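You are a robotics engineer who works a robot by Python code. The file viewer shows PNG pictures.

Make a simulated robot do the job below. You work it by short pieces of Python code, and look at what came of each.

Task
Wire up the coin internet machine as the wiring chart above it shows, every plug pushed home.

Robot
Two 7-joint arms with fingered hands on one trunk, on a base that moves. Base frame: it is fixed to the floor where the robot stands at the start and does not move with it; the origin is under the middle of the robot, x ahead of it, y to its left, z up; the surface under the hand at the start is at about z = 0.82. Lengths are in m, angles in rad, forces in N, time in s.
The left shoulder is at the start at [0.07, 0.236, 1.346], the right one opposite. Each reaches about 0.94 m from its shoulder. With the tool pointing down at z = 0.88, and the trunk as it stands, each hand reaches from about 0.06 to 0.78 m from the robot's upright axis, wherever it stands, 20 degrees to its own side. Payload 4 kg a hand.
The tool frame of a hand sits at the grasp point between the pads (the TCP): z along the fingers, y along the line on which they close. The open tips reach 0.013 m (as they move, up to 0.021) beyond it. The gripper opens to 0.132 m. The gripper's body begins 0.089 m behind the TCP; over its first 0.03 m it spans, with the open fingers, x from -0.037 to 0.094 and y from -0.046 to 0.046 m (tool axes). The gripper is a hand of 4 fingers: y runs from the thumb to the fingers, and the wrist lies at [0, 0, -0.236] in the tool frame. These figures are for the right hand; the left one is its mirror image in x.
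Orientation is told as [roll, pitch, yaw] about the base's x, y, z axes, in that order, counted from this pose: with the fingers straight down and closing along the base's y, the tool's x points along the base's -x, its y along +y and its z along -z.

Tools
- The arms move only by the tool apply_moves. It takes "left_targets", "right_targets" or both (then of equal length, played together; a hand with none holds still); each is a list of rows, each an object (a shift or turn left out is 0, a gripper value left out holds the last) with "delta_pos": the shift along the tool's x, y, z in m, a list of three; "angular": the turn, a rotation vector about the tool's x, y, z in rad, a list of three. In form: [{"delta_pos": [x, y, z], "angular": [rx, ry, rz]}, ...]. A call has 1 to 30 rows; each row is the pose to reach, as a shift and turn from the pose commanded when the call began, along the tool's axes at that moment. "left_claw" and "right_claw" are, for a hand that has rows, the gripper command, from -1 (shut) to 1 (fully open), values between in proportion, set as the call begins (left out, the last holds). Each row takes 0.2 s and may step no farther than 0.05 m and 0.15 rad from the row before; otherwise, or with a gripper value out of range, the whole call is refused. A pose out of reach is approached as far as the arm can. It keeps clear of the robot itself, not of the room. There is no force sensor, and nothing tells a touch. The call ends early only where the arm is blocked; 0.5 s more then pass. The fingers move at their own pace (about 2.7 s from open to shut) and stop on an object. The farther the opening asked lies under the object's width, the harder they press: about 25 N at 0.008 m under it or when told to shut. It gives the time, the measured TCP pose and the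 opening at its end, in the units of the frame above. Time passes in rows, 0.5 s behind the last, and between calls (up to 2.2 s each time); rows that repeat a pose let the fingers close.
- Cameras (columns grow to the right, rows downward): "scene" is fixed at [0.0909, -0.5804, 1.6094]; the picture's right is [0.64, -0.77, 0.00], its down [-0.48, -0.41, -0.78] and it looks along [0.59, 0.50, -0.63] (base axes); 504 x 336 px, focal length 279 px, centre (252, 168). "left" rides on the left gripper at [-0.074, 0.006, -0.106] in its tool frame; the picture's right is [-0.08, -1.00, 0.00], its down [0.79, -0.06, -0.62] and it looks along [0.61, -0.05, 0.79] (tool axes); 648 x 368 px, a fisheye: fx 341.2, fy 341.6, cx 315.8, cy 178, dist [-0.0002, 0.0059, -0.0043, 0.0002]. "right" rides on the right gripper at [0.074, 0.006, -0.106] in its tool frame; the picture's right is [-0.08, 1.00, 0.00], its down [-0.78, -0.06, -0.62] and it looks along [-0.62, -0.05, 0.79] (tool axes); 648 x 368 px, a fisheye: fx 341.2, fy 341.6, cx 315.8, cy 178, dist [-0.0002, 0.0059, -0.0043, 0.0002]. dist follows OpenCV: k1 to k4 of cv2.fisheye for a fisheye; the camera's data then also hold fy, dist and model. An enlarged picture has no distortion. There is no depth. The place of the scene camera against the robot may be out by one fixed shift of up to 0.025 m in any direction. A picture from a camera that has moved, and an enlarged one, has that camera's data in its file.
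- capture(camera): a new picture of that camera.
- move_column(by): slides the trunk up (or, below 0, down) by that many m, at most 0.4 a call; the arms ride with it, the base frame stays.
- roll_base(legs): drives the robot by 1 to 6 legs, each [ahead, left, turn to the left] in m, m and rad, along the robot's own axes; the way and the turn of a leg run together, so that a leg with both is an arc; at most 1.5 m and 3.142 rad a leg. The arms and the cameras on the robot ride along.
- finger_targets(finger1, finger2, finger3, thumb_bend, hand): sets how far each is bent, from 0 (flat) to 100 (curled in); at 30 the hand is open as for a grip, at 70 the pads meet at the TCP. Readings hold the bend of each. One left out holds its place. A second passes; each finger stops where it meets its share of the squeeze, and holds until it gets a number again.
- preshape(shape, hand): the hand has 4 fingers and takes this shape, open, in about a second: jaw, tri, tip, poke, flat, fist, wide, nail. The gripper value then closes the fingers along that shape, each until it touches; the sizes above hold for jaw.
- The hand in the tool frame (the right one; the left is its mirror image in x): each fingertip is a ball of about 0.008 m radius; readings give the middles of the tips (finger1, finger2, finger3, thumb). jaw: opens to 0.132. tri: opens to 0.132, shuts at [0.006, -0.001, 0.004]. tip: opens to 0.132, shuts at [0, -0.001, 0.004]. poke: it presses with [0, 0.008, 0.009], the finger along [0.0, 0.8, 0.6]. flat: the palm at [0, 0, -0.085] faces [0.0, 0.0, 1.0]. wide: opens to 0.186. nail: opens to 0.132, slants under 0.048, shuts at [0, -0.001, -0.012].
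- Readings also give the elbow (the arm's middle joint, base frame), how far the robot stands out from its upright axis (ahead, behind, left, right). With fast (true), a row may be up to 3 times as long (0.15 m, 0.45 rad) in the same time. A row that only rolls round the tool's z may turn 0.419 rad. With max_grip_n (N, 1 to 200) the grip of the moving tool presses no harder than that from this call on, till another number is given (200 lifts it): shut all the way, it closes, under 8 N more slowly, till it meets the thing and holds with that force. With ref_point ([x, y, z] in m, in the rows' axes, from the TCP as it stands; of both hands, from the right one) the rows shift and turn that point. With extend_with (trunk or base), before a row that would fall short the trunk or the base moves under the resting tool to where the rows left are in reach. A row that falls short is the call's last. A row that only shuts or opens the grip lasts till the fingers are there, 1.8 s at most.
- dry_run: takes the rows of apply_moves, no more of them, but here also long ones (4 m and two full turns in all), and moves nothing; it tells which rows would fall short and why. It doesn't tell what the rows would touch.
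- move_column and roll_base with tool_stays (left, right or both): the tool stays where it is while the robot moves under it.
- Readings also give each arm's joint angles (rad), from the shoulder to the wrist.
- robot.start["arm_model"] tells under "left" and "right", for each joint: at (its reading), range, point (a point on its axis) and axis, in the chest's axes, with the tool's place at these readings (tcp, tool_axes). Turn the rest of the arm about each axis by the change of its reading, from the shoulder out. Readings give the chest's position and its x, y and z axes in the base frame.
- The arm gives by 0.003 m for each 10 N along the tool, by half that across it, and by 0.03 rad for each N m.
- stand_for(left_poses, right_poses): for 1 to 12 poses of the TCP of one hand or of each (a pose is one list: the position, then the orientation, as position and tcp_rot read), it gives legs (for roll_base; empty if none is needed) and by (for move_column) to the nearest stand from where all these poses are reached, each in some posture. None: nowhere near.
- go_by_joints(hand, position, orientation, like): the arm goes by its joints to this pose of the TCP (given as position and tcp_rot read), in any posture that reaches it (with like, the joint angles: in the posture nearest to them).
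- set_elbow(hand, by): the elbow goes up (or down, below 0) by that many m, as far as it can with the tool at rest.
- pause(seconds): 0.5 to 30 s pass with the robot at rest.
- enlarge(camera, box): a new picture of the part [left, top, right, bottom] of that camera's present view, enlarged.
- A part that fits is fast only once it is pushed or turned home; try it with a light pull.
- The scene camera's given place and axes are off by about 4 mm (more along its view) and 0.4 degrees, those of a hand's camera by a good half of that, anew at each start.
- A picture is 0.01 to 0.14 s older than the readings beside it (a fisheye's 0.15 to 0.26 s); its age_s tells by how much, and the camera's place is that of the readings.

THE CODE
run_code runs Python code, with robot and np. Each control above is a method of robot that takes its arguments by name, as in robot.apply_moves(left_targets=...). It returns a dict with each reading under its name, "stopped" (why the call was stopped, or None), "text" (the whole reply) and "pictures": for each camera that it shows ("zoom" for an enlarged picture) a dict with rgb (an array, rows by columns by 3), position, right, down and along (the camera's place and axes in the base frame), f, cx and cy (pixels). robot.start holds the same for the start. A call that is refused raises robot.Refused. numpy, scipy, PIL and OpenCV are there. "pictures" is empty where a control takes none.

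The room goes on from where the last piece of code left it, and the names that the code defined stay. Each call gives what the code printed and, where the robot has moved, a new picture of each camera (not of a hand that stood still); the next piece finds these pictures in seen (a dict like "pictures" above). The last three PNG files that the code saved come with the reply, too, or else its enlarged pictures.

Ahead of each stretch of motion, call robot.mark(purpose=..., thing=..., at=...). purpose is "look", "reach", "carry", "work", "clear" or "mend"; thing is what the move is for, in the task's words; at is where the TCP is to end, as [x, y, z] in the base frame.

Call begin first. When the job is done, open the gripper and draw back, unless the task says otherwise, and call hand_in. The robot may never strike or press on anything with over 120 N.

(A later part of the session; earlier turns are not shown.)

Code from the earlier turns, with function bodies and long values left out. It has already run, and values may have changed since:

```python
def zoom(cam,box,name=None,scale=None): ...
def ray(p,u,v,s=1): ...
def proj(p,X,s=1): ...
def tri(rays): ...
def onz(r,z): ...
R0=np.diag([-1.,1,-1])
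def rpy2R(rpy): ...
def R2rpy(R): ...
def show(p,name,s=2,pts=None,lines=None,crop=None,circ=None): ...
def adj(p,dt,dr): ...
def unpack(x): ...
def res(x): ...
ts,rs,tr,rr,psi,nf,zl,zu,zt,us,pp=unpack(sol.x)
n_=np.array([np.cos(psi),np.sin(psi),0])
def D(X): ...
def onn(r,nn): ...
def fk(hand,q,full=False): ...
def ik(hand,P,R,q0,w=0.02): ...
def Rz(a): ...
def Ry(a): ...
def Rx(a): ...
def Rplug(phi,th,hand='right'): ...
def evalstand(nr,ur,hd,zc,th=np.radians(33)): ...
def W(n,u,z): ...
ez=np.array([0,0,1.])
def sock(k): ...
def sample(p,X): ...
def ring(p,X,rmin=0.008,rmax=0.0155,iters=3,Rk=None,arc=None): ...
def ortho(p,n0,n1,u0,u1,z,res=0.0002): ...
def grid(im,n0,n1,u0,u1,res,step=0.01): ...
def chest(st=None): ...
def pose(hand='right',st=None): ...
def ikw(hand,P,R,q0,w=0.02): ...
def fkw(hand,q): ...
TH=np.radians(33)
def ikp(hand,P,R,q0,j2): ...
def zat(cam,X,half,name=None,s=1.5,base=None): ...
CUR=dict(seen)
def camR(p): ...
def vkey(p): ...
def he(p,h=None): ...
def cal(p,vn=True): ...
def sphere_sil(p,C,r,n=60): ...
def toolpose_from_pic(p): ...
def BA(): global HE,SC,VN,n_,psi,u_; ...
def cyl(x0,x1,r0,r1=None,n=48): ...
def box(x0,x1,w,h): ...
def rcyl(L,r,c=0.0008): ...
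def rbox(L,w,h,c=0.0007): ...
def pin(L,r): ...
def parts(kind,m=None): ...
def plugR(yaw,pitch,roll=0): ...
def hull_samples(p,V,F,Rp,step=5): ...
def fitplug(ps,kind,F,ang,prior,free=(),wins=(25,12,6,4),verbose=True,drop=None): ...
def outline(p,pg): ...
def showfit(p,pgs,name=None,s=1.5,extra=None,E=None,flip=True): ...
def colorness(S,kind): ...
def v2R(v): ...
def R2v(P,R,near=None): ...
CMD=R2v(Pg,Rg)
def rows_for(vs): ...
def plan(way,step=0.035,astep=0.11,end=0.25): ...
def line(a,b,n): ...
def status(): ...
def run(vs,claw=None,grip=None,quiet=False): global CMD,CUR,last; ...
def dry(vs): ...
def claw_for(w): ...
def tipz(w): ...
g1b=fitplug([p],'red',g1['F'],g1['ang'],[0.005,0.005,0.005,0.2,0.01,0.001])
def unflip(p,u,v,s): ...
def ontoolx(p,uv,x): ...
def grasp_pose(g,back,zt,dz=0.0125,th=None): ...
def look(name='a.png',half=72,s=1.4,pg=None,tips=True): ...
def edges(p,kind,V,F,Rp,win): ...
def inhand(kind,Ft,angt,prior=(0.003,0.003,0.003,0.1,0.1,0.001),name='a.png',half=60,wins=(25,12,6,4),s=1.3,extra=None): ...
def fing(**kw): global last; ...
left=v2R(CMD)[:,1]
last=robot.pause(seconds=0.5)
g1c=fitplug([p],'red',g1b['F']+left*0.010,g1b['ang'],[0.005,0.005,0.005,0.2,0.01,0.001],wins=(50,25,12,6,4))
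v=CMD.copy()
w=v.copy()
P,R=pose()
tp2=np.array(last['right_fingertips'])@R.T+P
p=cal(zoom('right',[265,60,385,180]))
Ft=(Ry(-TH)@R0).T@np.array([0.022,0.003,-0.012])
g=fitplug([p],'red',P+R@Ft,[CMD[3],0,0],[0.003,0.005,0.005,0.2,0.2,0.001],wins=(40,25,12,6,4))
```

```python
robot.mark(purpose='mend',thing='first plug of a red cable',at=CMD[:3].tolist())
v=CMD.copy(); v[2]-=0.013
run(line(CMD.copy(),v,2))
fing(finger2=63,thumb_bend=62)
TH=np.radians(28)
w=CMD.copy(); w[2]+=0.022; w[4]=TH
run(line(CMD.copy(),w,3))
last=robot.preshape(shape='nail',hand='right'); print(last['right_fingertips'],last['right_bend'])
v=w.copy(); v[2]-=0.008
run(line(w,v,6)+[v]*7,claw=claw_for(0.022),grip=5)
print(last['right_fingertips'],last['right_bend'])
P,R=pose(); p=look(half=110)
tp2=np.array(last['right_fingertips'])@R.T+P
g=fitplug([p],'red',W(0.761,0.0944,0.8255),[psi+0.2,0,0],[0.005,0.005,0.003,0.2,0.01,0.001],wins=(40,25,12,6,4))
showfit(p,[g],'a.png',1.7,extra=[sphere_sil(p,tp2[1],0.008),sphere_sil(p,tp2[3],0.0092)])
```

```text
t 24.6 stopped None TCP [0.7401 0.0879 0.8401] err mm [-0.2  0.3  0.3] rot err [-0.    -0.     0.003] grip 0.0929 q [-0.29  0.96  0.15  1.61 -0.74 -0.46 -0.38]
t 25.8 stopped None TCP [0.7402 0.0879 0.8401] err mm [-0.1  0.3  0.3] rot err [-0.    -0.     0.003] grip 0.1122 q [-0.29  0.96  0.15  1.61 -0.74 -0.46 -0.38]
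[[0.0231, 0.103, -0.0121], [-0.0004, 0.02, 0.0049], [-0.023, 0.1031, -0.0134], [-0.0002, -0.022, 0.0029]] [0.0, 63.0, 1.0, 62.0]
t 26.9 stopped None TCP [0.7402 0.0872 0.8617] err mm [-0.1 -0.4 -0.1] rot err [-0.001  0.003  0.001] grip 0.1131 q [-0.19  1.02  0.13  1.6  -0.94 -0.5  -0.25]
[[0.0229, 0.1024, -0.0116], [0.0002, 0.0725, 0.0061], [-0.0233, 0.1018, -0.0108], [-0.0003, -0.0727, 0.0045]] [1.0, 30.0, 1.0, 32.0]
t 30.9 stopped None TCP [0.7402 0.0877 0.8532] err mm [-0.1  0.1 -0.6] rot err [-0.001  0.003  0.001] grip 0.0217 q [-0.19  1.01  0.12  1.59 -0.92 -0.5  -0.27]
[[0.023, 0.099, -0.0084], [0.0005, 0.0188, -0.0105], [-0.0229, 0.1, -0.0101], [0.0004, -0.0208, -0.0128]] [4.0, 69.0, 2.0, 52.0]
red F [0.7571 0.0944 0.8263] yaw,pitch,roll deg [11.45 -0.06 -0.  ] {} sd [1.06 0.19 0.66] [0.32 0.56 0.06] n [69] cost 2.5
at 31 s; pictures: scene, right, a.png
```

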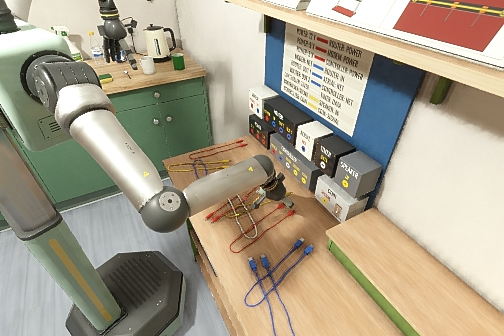

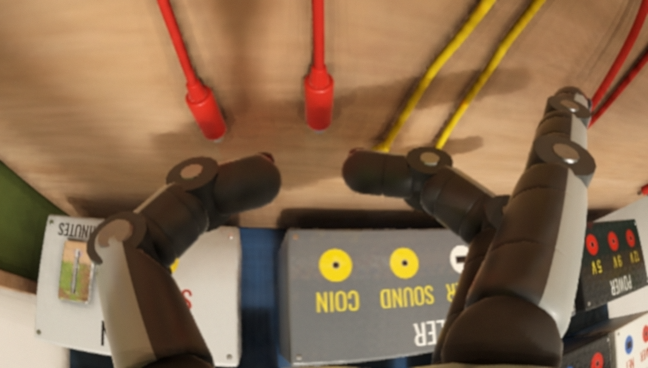

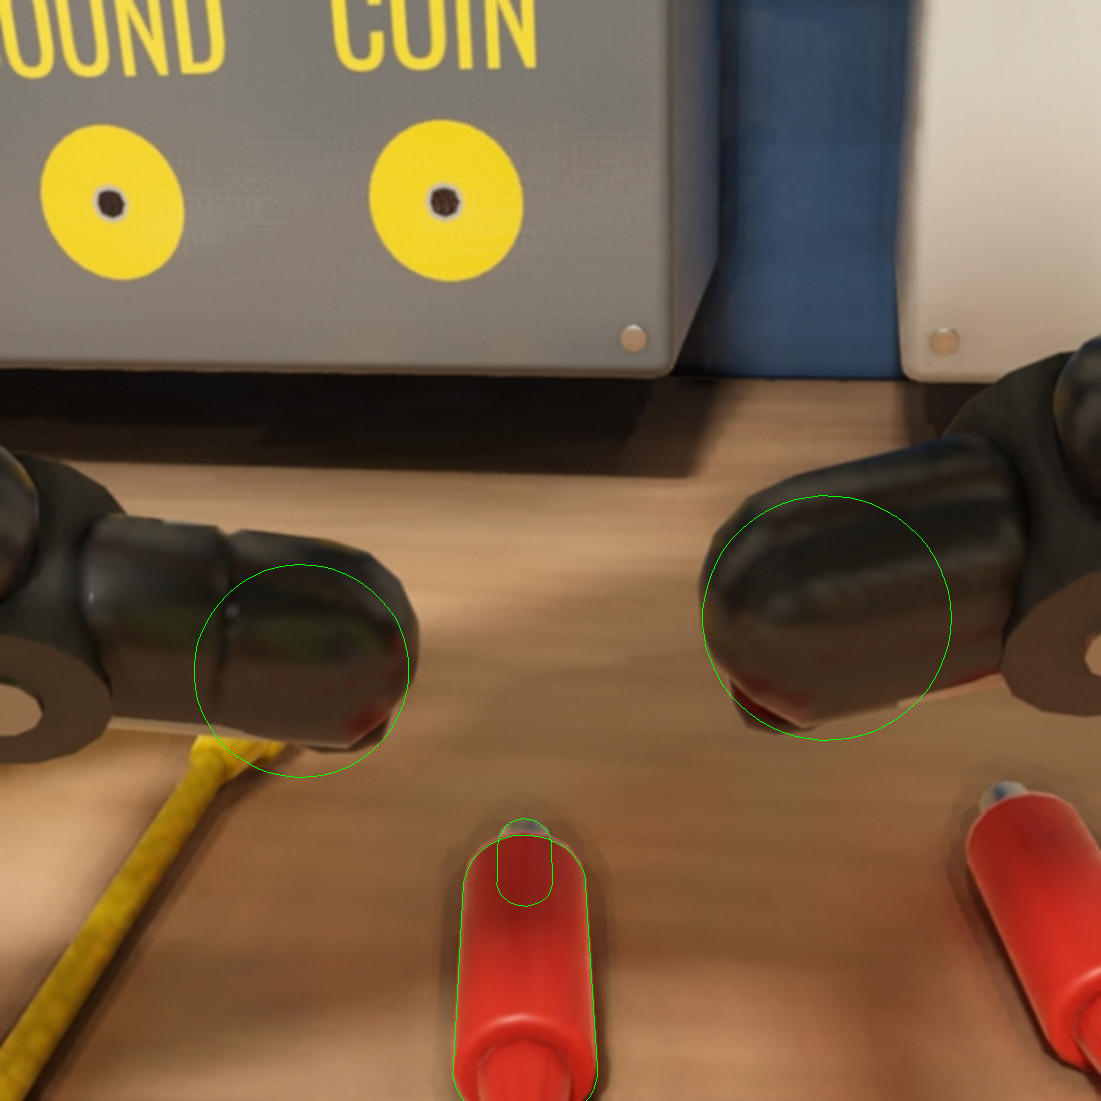

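```python
TH=np.radians(33); ZT=0.8195
g['F']=W(0.7588,0.0944,0.8255)
gp=grasp_pose(g,0.020,ZT,dz=0.0152)
last=robot.preshape(shape='tip',hand='right')
hv=gp.copy(); hv[2]+=0.016
run(line(CMD.copy(),hv,4)+[hv]*7+line(hv,gp,4),claw=claw_for(0.020),grip=25)
print(last['right_fingertips'],last['right_bend'])
run([gp],claw=-1,grip=8)
print(last['right_fingertips'],last['right_bend'])
w=gp.copy(); w[2]+=0.016
run(line(gp,w,3)+[w])
print(last['right_fingertips'],last['right_bend'])
P,R=pose(); tp2=np.array(last['right_fingertips'])@R.T+P
H=Ry(-TH)@R0
h0=inhand('red',H.T@np.array([0.022,0,-0.010]),H.T,prior=(0.002,0.003,0.003,0.1,0.1,0.001),s=1.5)
```

```text
t 35.3 stopped None TCP [0.7367 0.0909 0.8352] err mm [-0.2  0.6  0.5] rot err [0.004 0.001 0.001] grip 0.0197 q [-0.28  0.93  0.15  1.62 -0.73 -0.52 -0.35]
[[0.0231, 0.1024, -0.0123], [-0.0009, 0.0181, 0.0052], [-0.0225, 0.1018, -0.0127], [-0.0001, -0.0205, 0.0042]] [2.0, 64.0, 2.0, 64.0]
t 36.8 stopped None TCP [0.7365 0.0908 0.8352] err mm [-0.4  0.5  0.5] rot err [0.002 0.002 0.   ] grip 0.0058 q [-0.28  0.93  0.15  1.62 -0.73 -0.52 -0.35]
[[0.0232, 0.0938, -0.005], [-0.0001, 0.01, 0.005], [-0.0233, 0.0923, -0.0049], [-0.0001, -0.0125, 0.0032]] [9.0, 69.0, 11.0, 68.0]
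t 38.1 stopped None TCP [0.7368 0.0902 0.8508] err mm [-0.1 -0.   0.1] rot err [ 0.004  0.001 -0.001] grip 0.0 q [-0.3   0.95  0.18  1.66 -0.77 -0.53 -0.31]
[[0.0235, 0.0995, -0.0089], [-0.0001, 0.005, 0.0043], [-0.0233, 0.1022, -0.0111], [-0.0002, -0.0095, 0.0046]] [3.0, 71.0, 2.0, 70.0]
red F [0.7577 0.0955 0.8393] yaw,pitch,roll deg [11.75  2.06  0.19] {} sd [1.91 0.86 2.14] [1.53 4.47 0.06] n [12] cost 0.6
 in hand (fwd,left,up) mm [ 21.58   0.93 -11.48] yaw,pitch,roll [ 0.35  2.17 -0.  ]
at 38 s; pictures: scene, right, a.png
```

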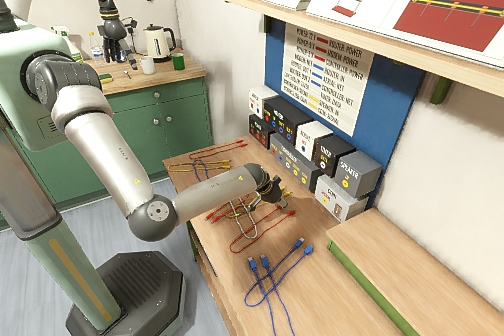

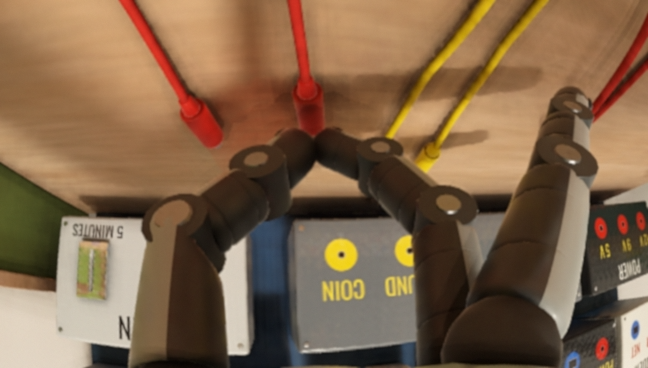

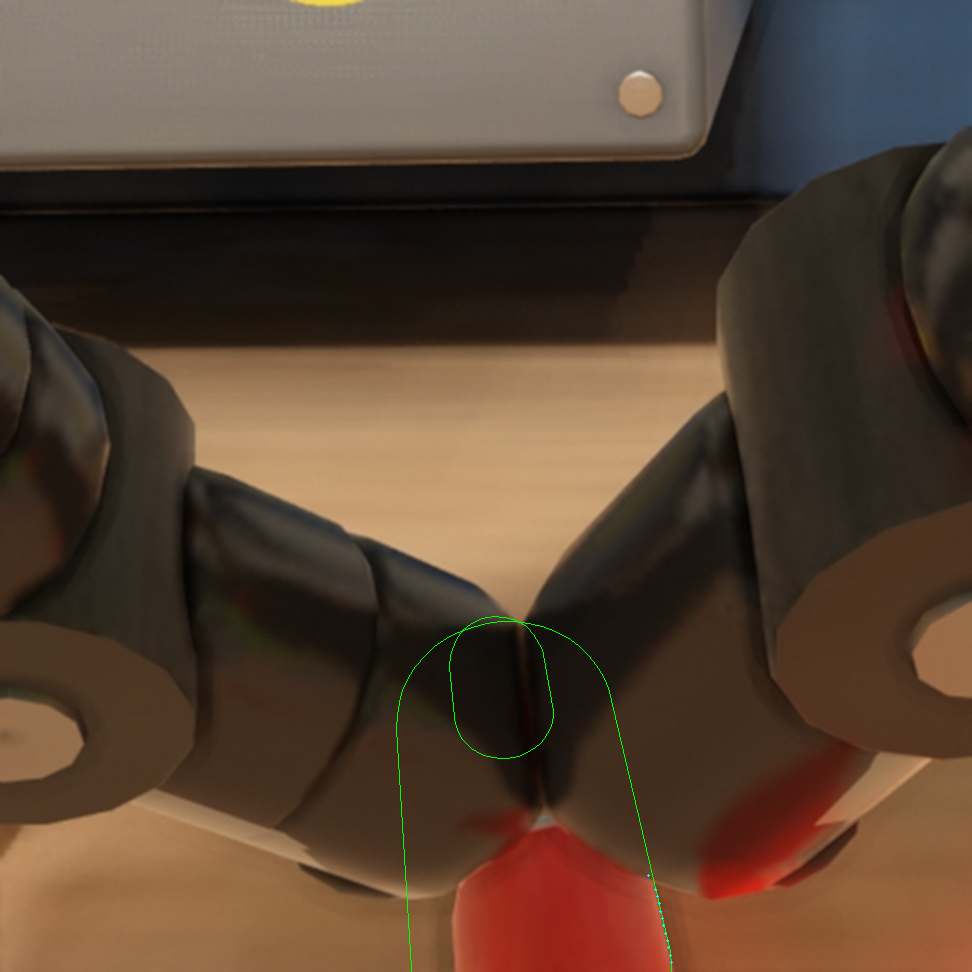

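```python
import glob,json
fs=sorted(glob.glob('pics/*')); print(fs[-14:])
P,R=pose()
c=cal(seen['right'],vn=False)
CT=dict(c); CT['position']=R.T@(c['position']-P)
for k in ['right','down','along']: CT[k]=R.T@c[k]
print({k:v for k,v in CT.items() if k!='rgb'})
def tx(p,uv,x):
    o,d=ray(p,*uv); return o+d*(x-o[0])/d[0]
for nm,uv,x in [('th DIP',(192,171),0.0115),('th PIP',(112,238),0.0125),('f DIP',(430,157),0.010),('th nail',(272,155),0.004),('f nail',(350,150),0.004),('f1 DIP',(570,104),0.033)]:
    print(nm,tx(CT,uv,x))
```

```text
['pics/091_left.json', 'pics/091_left.png', 'pics/091_right.json', 'pics/091_right.png', 'pics/091_scene.json', 'pics/091_scene.png', 'pics/096_zoom.json', 'pics/096_zoom.png', 'pics/097_left.json', 'pics/097_left.png', 'pics/097_right.json', 'pics/097_right.png', 'pics/097_scene.json', 'pics/097_scene.png']
{'position': array([ 0.0708,  0.0059, -0.1049]), 'right': array([-0.0772,  0.997 , -0.0007]), 'down': array([-0.7867, -0.0614, -0.6144]), 'along': array([-0.6125, -0.0468,  0.7891]), 'f': 341.2, 'cx': 315.8, 'cy': 178.0, 'fy': 341.6, 'dist': array([-0.0002,  0.0059, -0.0043,  0.0002]), 'model': 'fisheye', 'age_s': 0.21}
th DIP [ 0.0115 -0.0385 -0.0208]
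th PIP [ 0.0125 -0.0546 -0.0509]
f DIP [ 0.01    0.0373 -0.0194]
th nail [ 0.004  -0.015  -0.0038]
f nail [ 0.004   0.0129 -0.0039]
f1 DIP [ 0.033   0.0789 -0.0279]
at 38 s; pictures: none, as the robot has not moved
```

```python
# fixed camera-in-tool transform, so that in-hand measures are free of reading noise
_p=np.array([0.074,0.006,-0.106]); _al=np.array([-0.6155,-0.0478,0.7867]); _al/=np.linalg.norm(_al)
_ri=np.array([-0.0772,0.997,0.0]); _ri-=_al*(_ri@_al); _ri/=np.linalg.norm(_ri); _do=np.cross(_al,_ri)
def wcam(p,v=None):
    v=CMD if v is None else v; R=v2R(v); q=dict(p)
    q['position']=v[:3]+R@_p; q['right']=R@_ri; q['down']=R@_do; q['along']=R@_al
    return he(q)
def fresh():
    CUR['right']=robot.capture(camera='right')['pictures']['right']; return wcam(CUR['right'])
def zw(X,half):
    return wcam(zat('right',X,half,base=wcam(CUR['right'])))
BALL=np.array([0,-0.0004,-0.0115]); ROLL=np.radians(7)
def nail_pose(g,back,dz,th=None,roll=None,side=0.0):
    th=TH if th is None else th; roll=ROLL if roll is None else roll
    a=g['R'][:,0]; yaw=np.arctan2(a[1],a[0]); yaw+=2*np.pi*np.round((CMD[3]-yaw)/(2*np.pi))
    v=np.r_[0,0,0,yaw,th,roll]; R=v2R(v)
    v[:3]=g['F']-a*back-R@BALL+side*np.array([-np.sin(yaw),np.cos(yaw),0]); v[2]=ZT+dz; return v
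p=zw(W(0.745,0.092,0.826),60)
g=fitplug([p],'red',W(0.7588,0.0944,0.8255),[psi+0.2,0,0],[0.005,0.005,0.001,0.2,0.01,0.001],wins=(30,20,12,6,4))
showfit(p,[g],'b.png',1.0)
gp=nail_pose(g,0.024,0.004,side=0.001)
robot.mark(purpose='reach',thing='first plug of a red cable',at=gp[:3].tolist())
last=robot.preshape(shape='nail',hand='right')
hv=gp.copy(); hv[2]+=0.018
run(line(CMD.copy(),hv,6)+[hv]*5+line(hv,gp,4)+[gp],claw=claw_for(0.020),grip=25)
print(last['right_fingertips'],last['right_bend'])
R=v2R(CMD); tp2=np.array(last['right_fingertips'])@R.T+CMD[:3]
p=zw(g['F']-0.015*g['R'][:,0],70)
g=fitplug([p],'red',g['F'],g['ang'],[0.003,0.005,0.003,0.2,0.01,0.001])
showfit(p,[g],'a.png',1.6,extra=[sphere_sil(p,tp2[1],0.008),sphere_sil(p,tp2[3],0.0092)])
```

```text
red F [0.758  0.0934 0.8253] yaw,pitch,roll deg [11.11 -0.08 -0.  ] {} sd [0.34 0.09 0.18] [0.13 0.33 0.06] n [121] cost 6.0
t 42.7 stopped None TCP [0.7399 0.0936 0.8293] err mm [-0.2  1.1  5.8] rot err [ 0.001 -0.004  0.001] grip 0.0222 q [-0.26  0.91  0.17  1.53 -0.77 -0.38 -0.34]
[[0.0232, 0.0997, -0.0085], [0.0003, 0.0187, -0.0128], [-0.0224, 0.1028, -0.012], [-0.0013, -0.0205, -0.0117]] [4.0, 70.0, 1.0, 53.0]
red F [0.7611 0.0968 0.8211] yaw,pitch,roll deg [22.94 -0.2  -0.  ] {} sd [0.6  0.19 0.3 ] [0.4  0.55 0.06] n [59] cost 5.7
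at 43 s; pictures: scene, right, b.png, a.png
```

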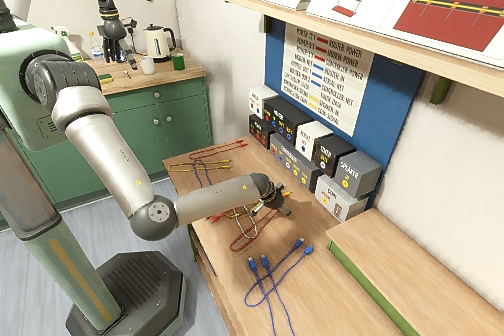

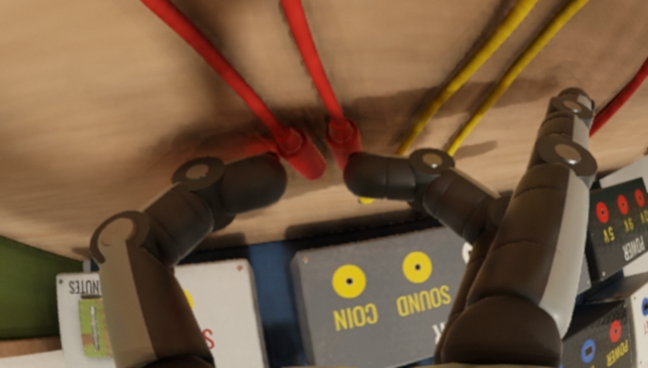

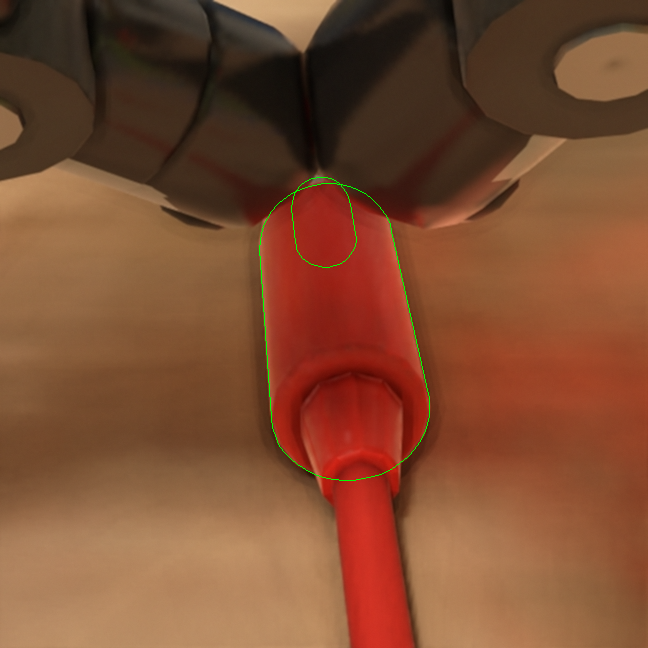

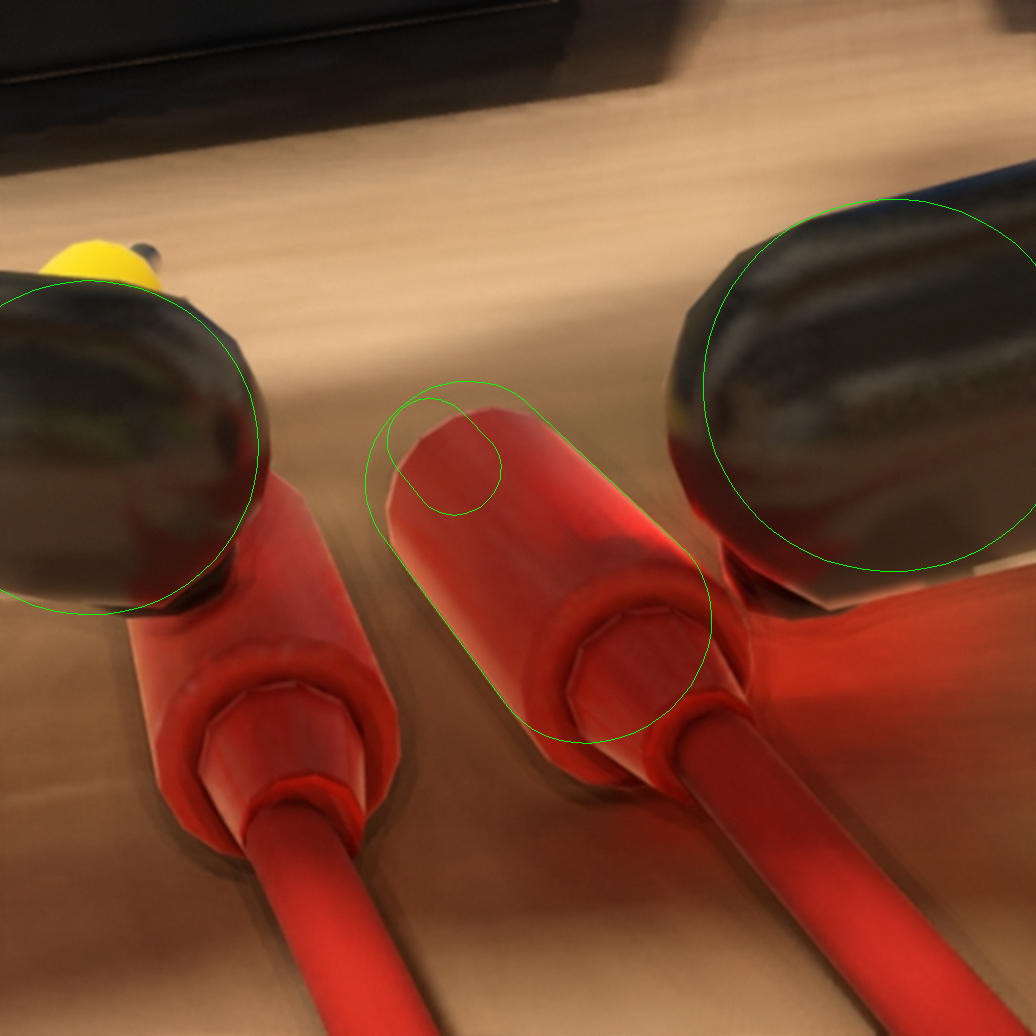

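```python
def lat(v): return np.array([-np.sin(v[3]),np.cos(v[3]),0])
def fwd(v): return np.array([np.cos(v[3]),np.sin(v[3]),0])
def off(v,f=0,l=0,u=0,z=None):
    w=np.array(v,float); w[:3]+=fwd(v)*f+lat(v)*l+ez*u
    if z is not None: w[2]=z
    return w
b=CMD.copy()
way=[off(b,l=-0.002,z=0.8285),off(b,l=-0.006,z=0.8268),off(b,l=-0.011,z=0.8252),off(b,l=-0.017,z=0.8240),off(b,l=-0.024,z=0.8232),off(b,l=-0.032,z=0.8228),off(b,l=-0.038,z=0.8226),off(b,l=-0.040,z=0.8226),off(b,l=-0.040,z=0.8226)]
robot.mark(purpose='mend',thing='second plug of the red cable',at=way[-1][:3].tolist())
run(way)
print(last['right_fingertips'],last['right_bend'])
R=v2R(CMD); tp2=np.array(last['right_fingertips'])@R.T+CMD[:3]
p=zw(CMD[:3]+[0,0,0.004],80)
showfit(p,[],'a.png',1.6,extra=[sphere_sil(p,tp2[1],0.008),sphere_sil(p,tp2[3],0.0092)])
```

```text
t 45.0 stopped None TCP [0.7471 0.0525 0.8229] err mm [-0.7 -0.7  0.3] rot err [ 0.001 -0.001 -0.001] grip 0.02 q [-0.25  0.95  0.18  1.42 -0.77 -0.29 -0.39]
[[0.0228, 0.1023, -0.0114], [0.0003, 0.0179, -0.0106], [-0.0224, 0.1028, -0.012], [-0.0013, -0.0205, -0.0117]] [1.0, 70.0, 1.0, 53.0]
at 45 s; pictures: scene, right, a.png
```

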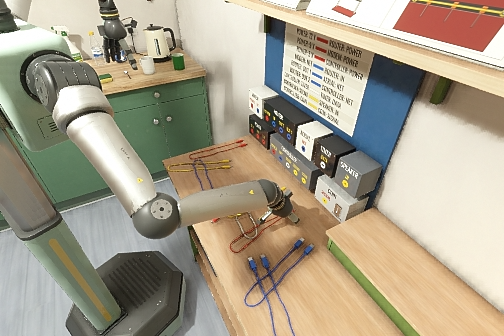

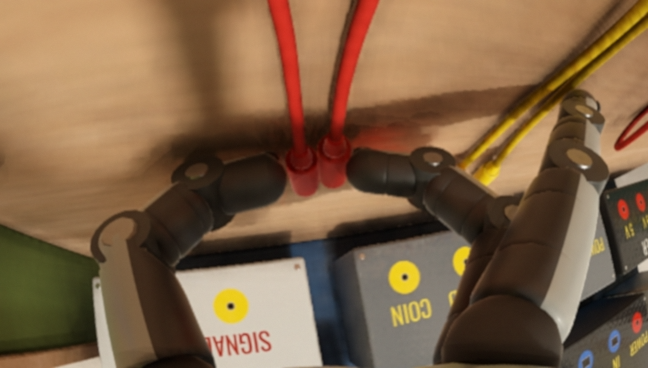

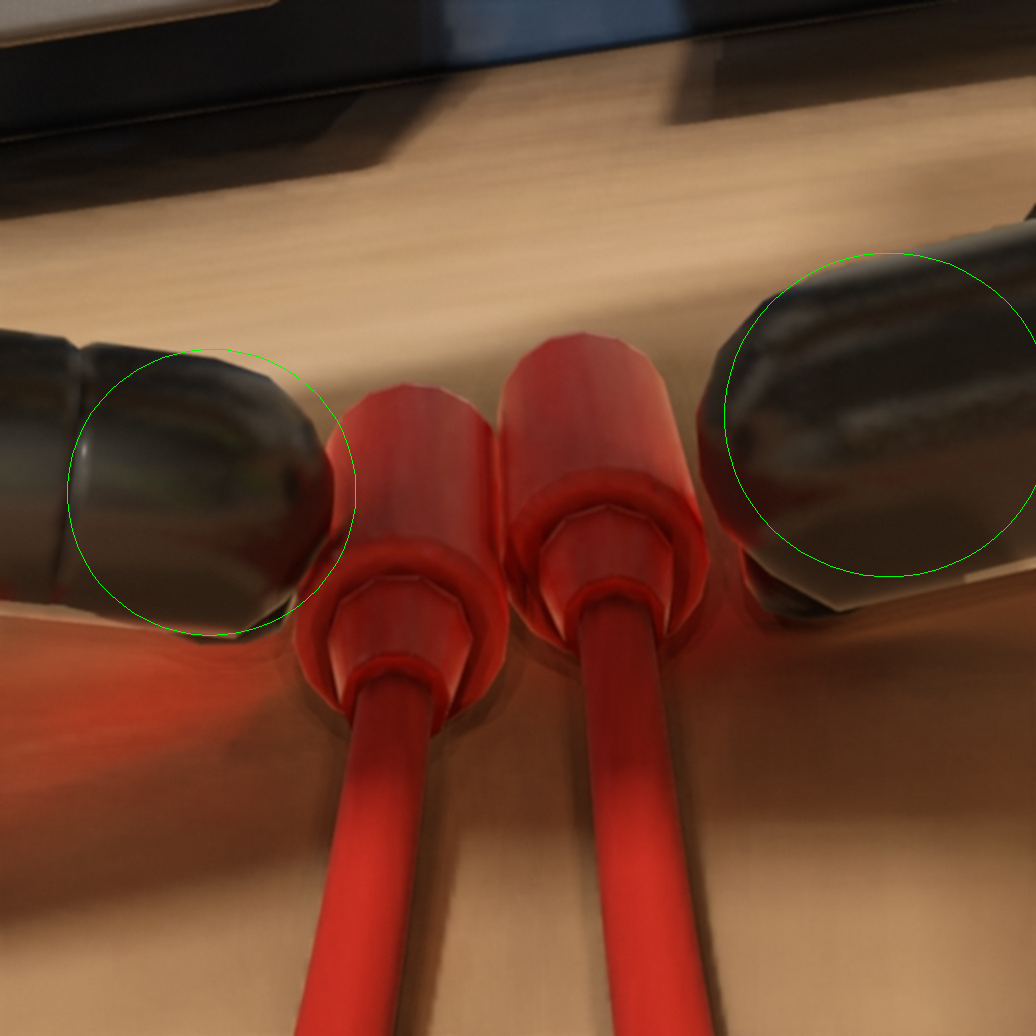

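```python
p=zw(CMD[:3]+[0,0,0.004]-fwd(CMD)*0.03,100)
F0=CMD[:3]+fwd(CMD)*0.015; F0[2]=0.8255
gA1=fitplug([p],'red',F0+lat(CMD)*0.0045-fwd(CMD)*0.002,[CMD[3]-0.1,0,0],[0.005,0.005,0.001,0.2,0.01,0.001],wins=(15,10,6,4))
gA2=fitplug([p],'red',F0-lat(CMD)*0.006,[CMD[3]-0.05,0,0],[0.005,0.005,0.001,0.2,0.01,0.001],wins=(15,10,6,4))
showfit(p,[gA1,gA2],'a.png',1.3)
q=wcam(zoom('right',[430,0,648,200])); showfit(q,[],'b.png',1.2)
_=zat('scene',W(0.72,0.12,0.83),36,'c.png',2)
```

```text
red F [0.7634 0.0629 0.8248] yaw,pitch,roll deg [ 8.7  -0.13  0.  ] {} sd [0.76 0.15 0.25] [0.26 0.43 0.06] n [72] cost 4.4
red F [0.7709 0.0517 0.8248] yaw,pitch,roll deg [ 8.06  0.28 -0.  ] {} sd [0.89 0.2  0.31] [0.37 0.45 0.06] n [58] cost 4.6
at 45 s; pictures: a.png, b.png, c.png
```

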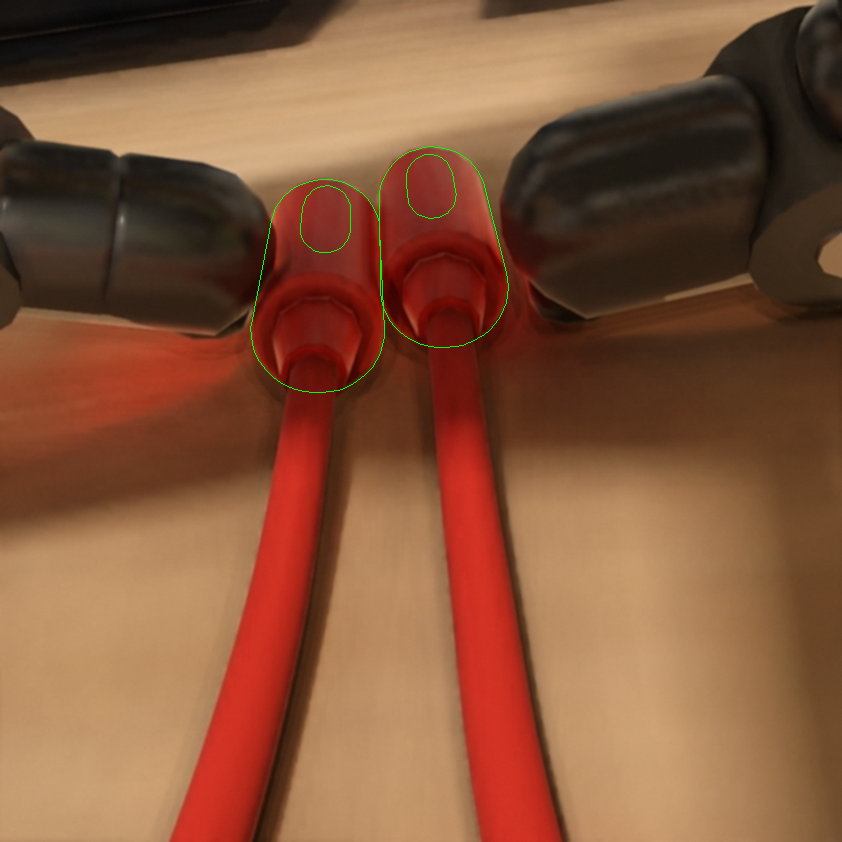

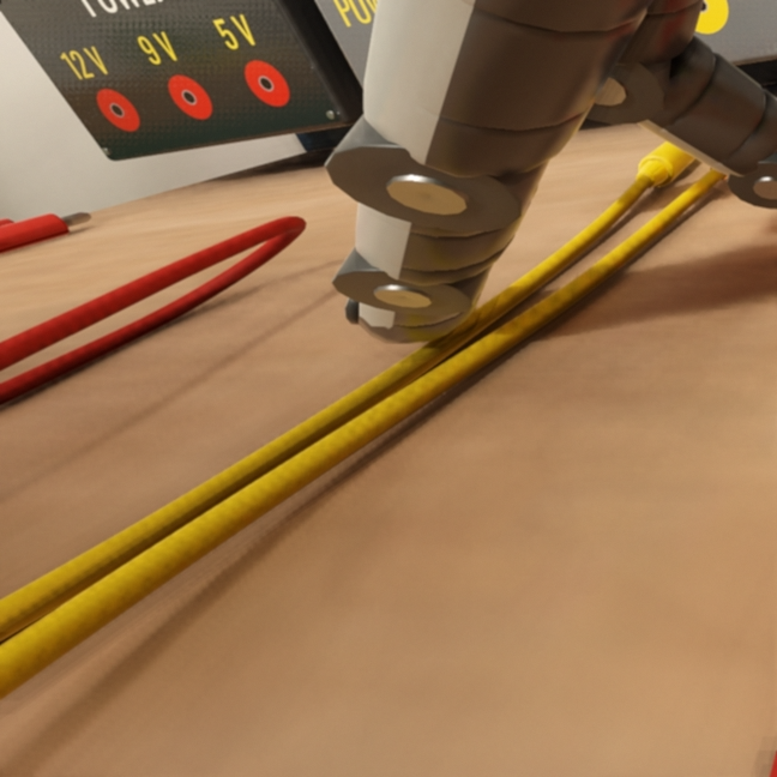

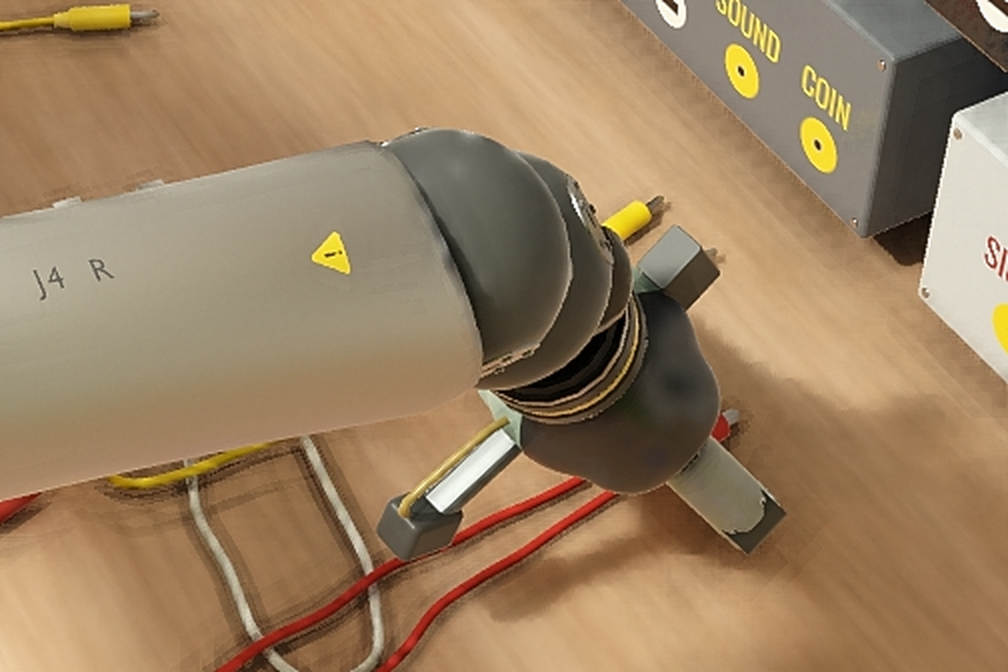

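```python
NAILF=np.array([0.002,0.0155,-0.002]); NAILT=np.array([0.002,-0.015,-0.002])
def at_point(X,tp,yaw,th,roll):
    v=np.r_[0,0,0,yaw,th,roll]; v[:3]=X-v2R(v)@tp; return v
yaw=psi+np.radians(8.4)
a=gA1['R'][:,0]
X=gA1['F']-a*0.046-np.array([-np.sin(yaw),np.cos(yaw),0])*0.008; X[2]=ZT+0.020
hv=at_point(X,NAILF,yaw,np.radians(5),np.radians(4))
u1=off(CMD,l=0.002,u=0.016)
robot.mark(purpose='mend',thing='second plug of the red cable',at=hv[:3].tolist())
vs=plan([u1,hv],step=0.015)+[hv]
run(vs)
p=zw(CMD[:3]-ez*0.012+fwd(CMD)*0.01,80)
gA1=fitplug([p],'red',gA1['F'],gA1['ang'],[0.005,0.005,0.001,0.2,0.01,0.001],wins=(30,15,10,6,4))
gA2=fitplug([p],'red',gA2['F'],gA2['ang'],[0.005,0.005,0.001,0.2,0.01,0.001],wins=(30,15,10,6,4))
R=v2R(CMD); nf_=CMD[:3]+R@NAILF
showfit(p,[gA1,gA2],'a.png',1.6,extra=[[nf_,np.r_[nf_[:2],ZT+0.003]]])
```

```text
t 47.1 stopped None TCP [0.7234 0.0325 0.8375] err mm [-0.1 -0.7  0.9] rot err [-0.001  0.003  0.002] grip 0.0196 q [ 0.36  1.03 -0.23  1.06 -1.38 -0.44 -0.19]
red F [0.7616 0.0639 0.8246] yaw,pitch,roll deg [ 6.63 -0.09  0.  ] {} sd [0.91 0.12 0.75] [1.79 0.57 0.06] n [40] cost 2.2
red F [0.7689 0.0517 0.8244] yaw,pitch,roll deg [ 8.27  0.16 -0.  ] {} sd [0.55 0.09 0.45] [0.26 0.51 0.06] n [84] cost 2.5
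at 47 s; pictures: scene, right, a.png
```

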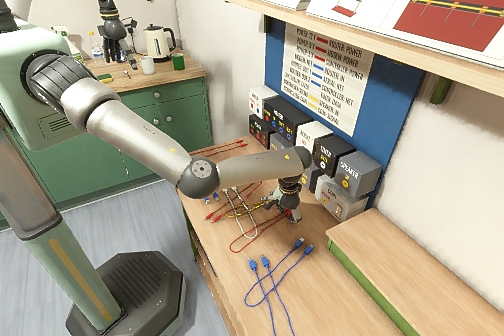

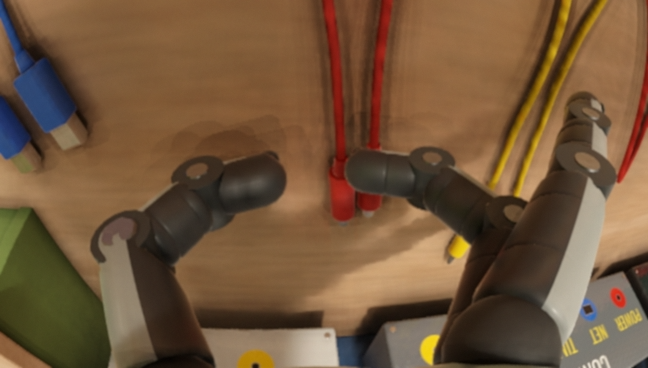

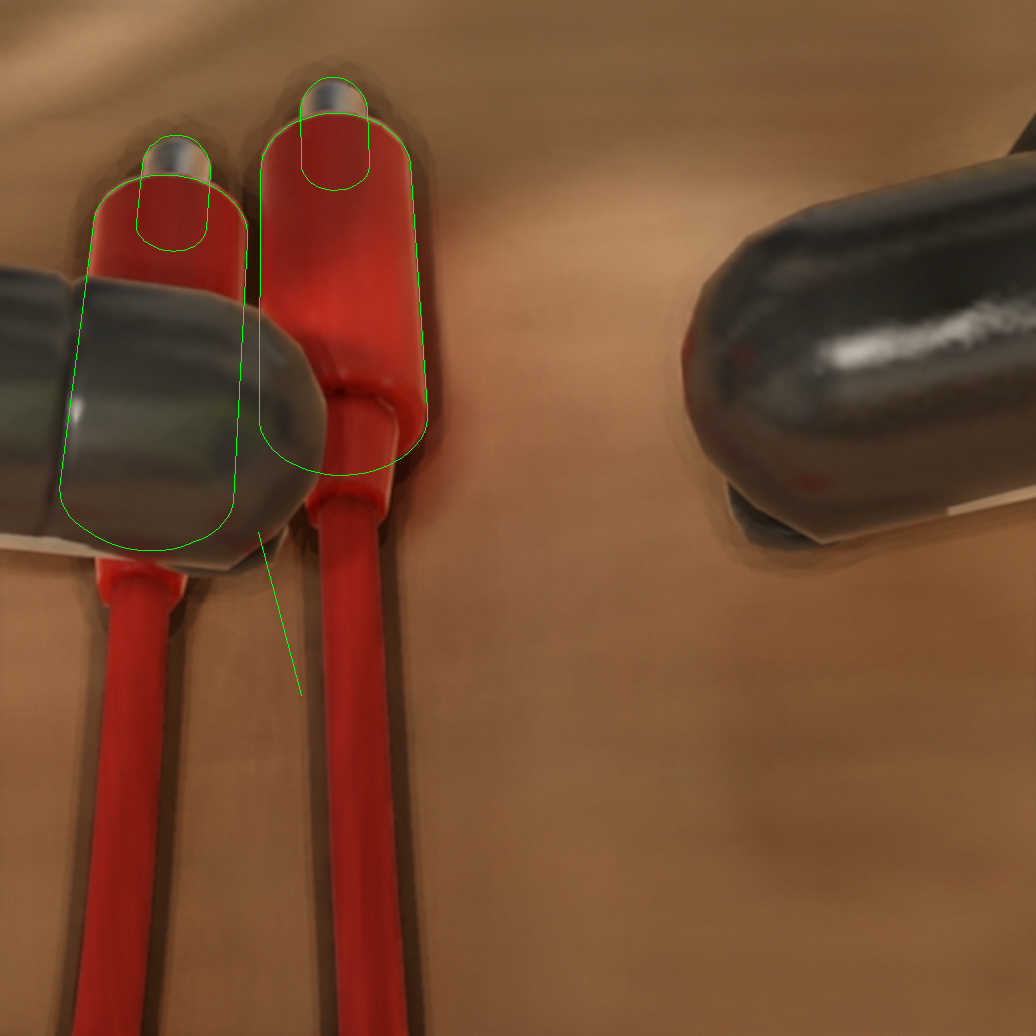

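```python
b=CMD.copy(); z0=b[2]-0.020
way=[off(b,l=0.002,z=z0+0.012),off(b,l=0.002,z=z0+0.006),off(b,l=0.002,z=z0+0.0038),off(b,l=-0.002,z=z0+0.0035),off(b,l=-0.008,f=0.002,z=z0+0.0032),off(b,l=-0.016,f=0.007,z=z0+0.0032),off(b,l=-0.025,f=0.012,z=z0+0.0032),off(b,l=-0.033,f=0.014,z=z0+0.0032),off(b,l=-0.037,f=0.014,z=z0+0.0032),off(b,l=-0.033,f=0.014,z=z0+0.004),off(b,l=-0.028,f=0.018,z=z0+0.012),off(b,l=-0.026,f=0.022,z=z0+0.020),off(b,l=-0.026,f=0.022,z=z0+0.020)]
run(way)
p=zw(CMD[:3]-ez*0.012+fwd(CMD)*0.0,110)
showfit(p,[gA1],'a.png',1.4)
```

```text
t 49.8 stopped None TCP [0.7494 0.0107 0.8346] err mm [ 0.4  0.  -2. ] rot err [-0.002  0.001  0.002] grip 0.0196 q [ 0.55  1.02 -0.39  0.84 -1.34 -0.4  -0.32]
at 50 s; pictures: scene, right, a.png
```

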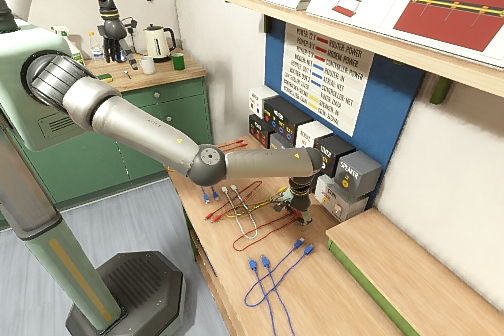

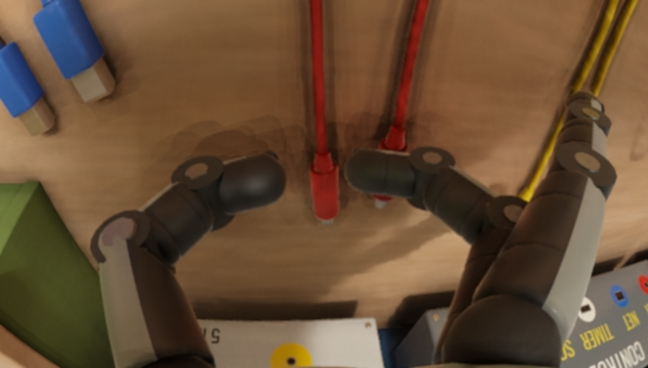

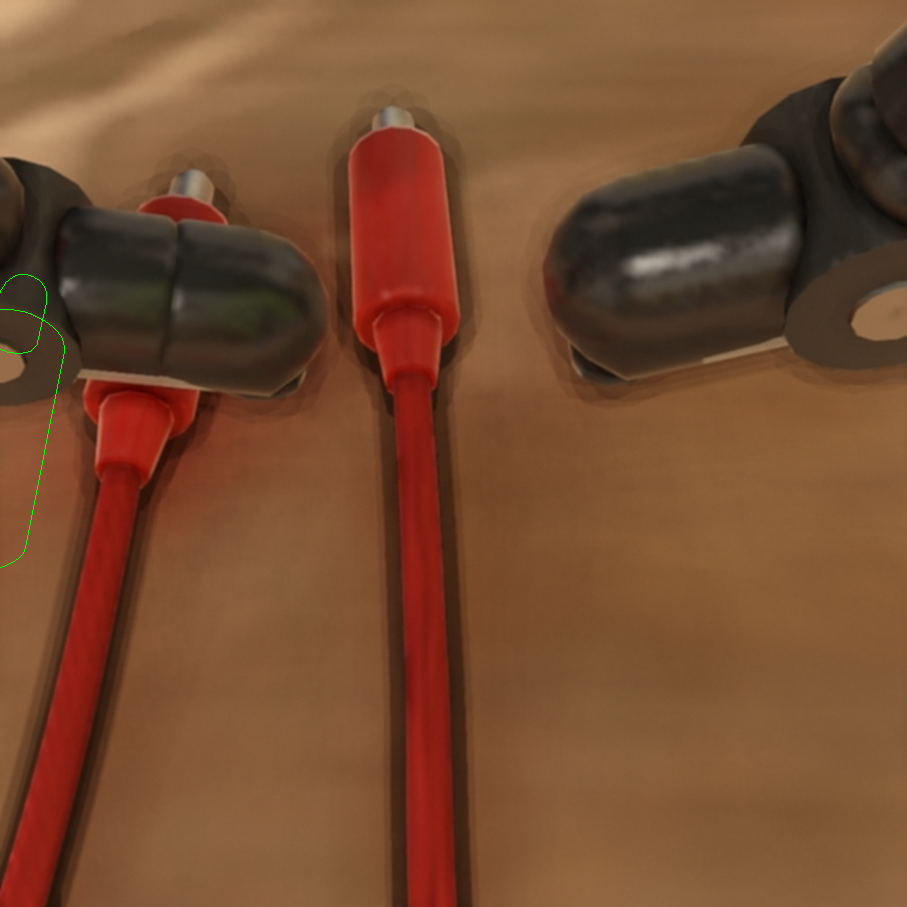

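```python
def seed(p,uv,s,z,flip=True):
    uv=unflip(p,*uv,s) if flip else ((uv[0]+.5)/s-.5,(uv[1]+.5)/s-.5)
    return onz(ray(p,*uv),z)
def seedplug(p,front,back,s,z,flip=True):
    A=seed(p,front,s,z,flip); B=seed(p,back,s,z,flip); d=A-B
    return A,[np.arctan2(d[1],d[0]),0,0]
ZP=0.8248
F,ang=seedplug(p,(396,160),(407,330),1.4,ZP)
p2=zw(F-0.012*n_,60)
gA2=fitplug([p2],'red',F,ang,[0.005,0.005,0.002,0.2,0.01,0.001])
F,ang=seedplug(p,(183,228),(140,400),1.4,ZP); print('A1',D(F),np.degrees(ang[0]-psi))
gp=nail_pose(gA2,0.024,0.0015,side=-0.020)
h1=nail_pose(gA2,0.024,0.020,side=-0.003)
h2=nail_pose(gA2,0.024,0.007,side=-0.0035)
h3=nail_pose(gA2,0.024,0.006,side=-0.0245)
robot.mark(purpose='reach',thing='first plug of a red cable',at=gp[:3].tolist())
vs=plan([h1],step=0.015,end=0.6)+line(h1,h2,3)+line(h2,h3,4)+[off(gp,u=0.002),gp,gp]
run(vs)
print(last['right_fingertips'],last['right_bend'])
R=v2R(CMD); tp2=np.array(last['right_fingertips'])@R.T+CMD[:3]
p=zw(CMD[:3]+[0,0,0.004],80)
g=fitplug([p],'red',gA2['F']-lat(CMD)*0.020,gA2['ang']-[0.05,0,0],[0.005,0.005,0.003,0.2,0.01,0.001],wins=(40,25,12,6,4))
showfit(p,[g],'a.png',1.5)
```

```text
red F [0.788  0.0199 0.8288] yaw,pitch,roll deg [ 7.84 -0.07 -0.  ] {} sd [0.26 0.06 0.22] [0.11 0.39 0.06] n [152] cost 7.5
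A1 [0.7797 0.0468 0.8248] 1.4978499798246725
t 53.3 stopped None TCP [ 0.7733 -0.0008  0.8231] err mm [ 0.4 -0.   2.1] rot err [-0.001 -0.004  0.007] grip 0.0196 q [-0.16  1.1  -0.04  1.25 -0.67 -0.12 -0.29]
[[0.0228, 0.1023, -0.0114], [0.0003, 0.0179, -0.0106], [-0.0224, 0.1028, -0.012], [-0.0013, -0.0205, -0.0117]] [1.0, 70.0, 1.0, 53.0]
red F [0.7934 0.0004 0.8298] yaw,pitch,roll deg [-0.64 -0.08 -0.  ] {} sd [4.17 1.89 1.55] [4.23 0.57 0.06] n [11] cost 1.3
at 53 s; pictures: scene, right, a.png
```

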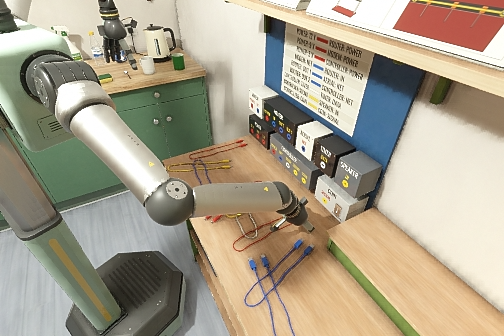

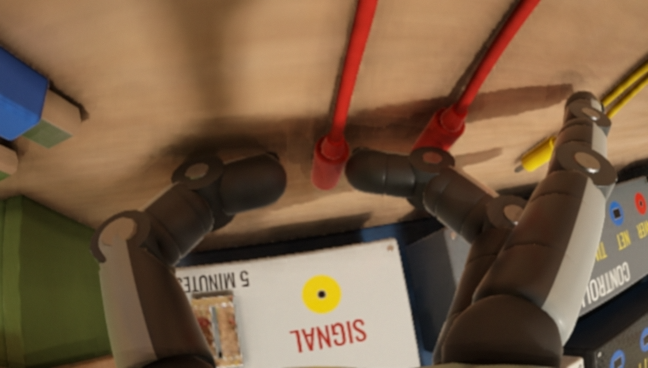

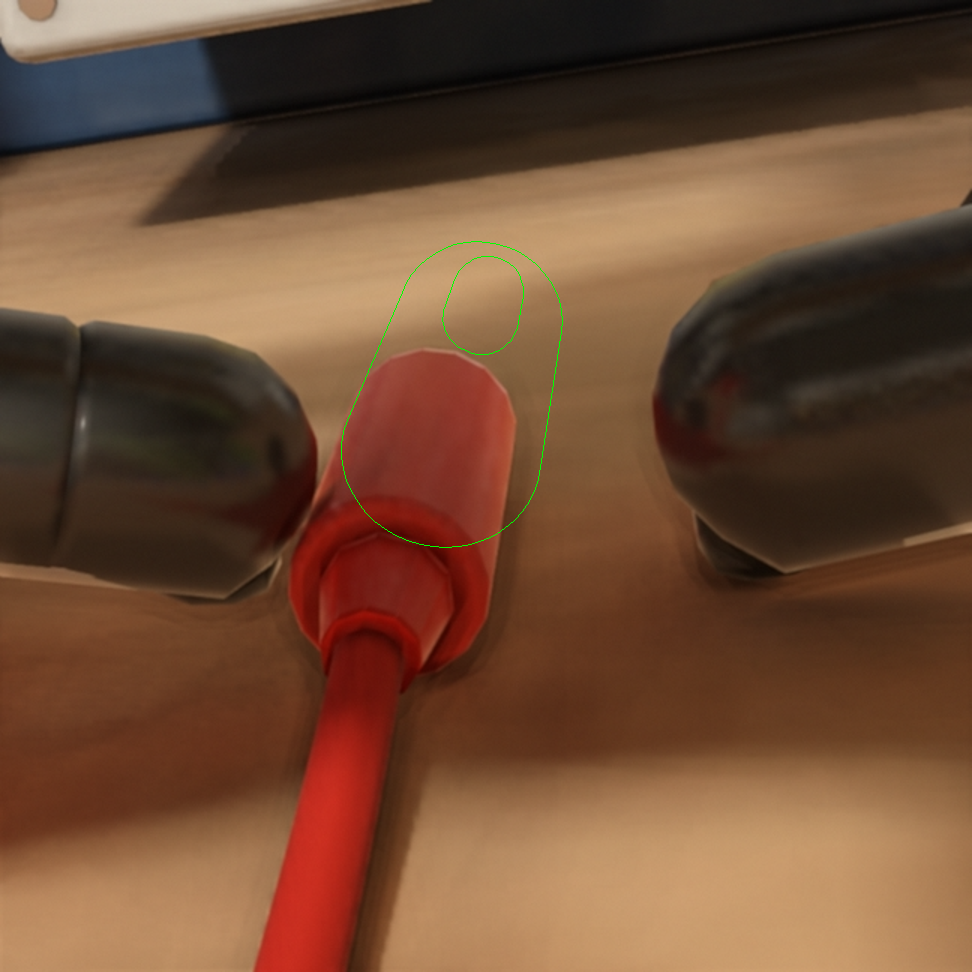

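```python
def meas():
    return R2v(*pose(),near=CMD[3])
vm=meas(); p=wcam(p,vm)
F,ang=seedplug(p,(438,425),(390,590),1.5,0.8252); print(D(F),np.degrees(ang[0]-psi))
g=fitplug([p],'red',F,ang,[0.005,0.005,0.003,0.2,0.01,0.001])
def rel(g,v):
    Rl=Rz(v[3]); B=v[:3]+v2R(v)@BALL
    return Rl.T@(g['F']-B)*1000,np.degrees(g['ang'][0]-v[3])
print(rel(g,vm))
showfit(p,[g],'a.png',1.2)
```

```text
[0.7908 0.0045 0.8252] 0.03937593857636934
red F [0.7897 0.0046 0.8254] yaw,pitch,roll deg [ 0.35  0.07 -0.  ] {} sd [0.56 0.14 0.19] [0.24 0.38 0.06] n [71] cost 3.4
(array([23.3441,  4.6191, -7.1841]), np.float64(-7.905718508438039))
at 53 s; pictures: a.png
```

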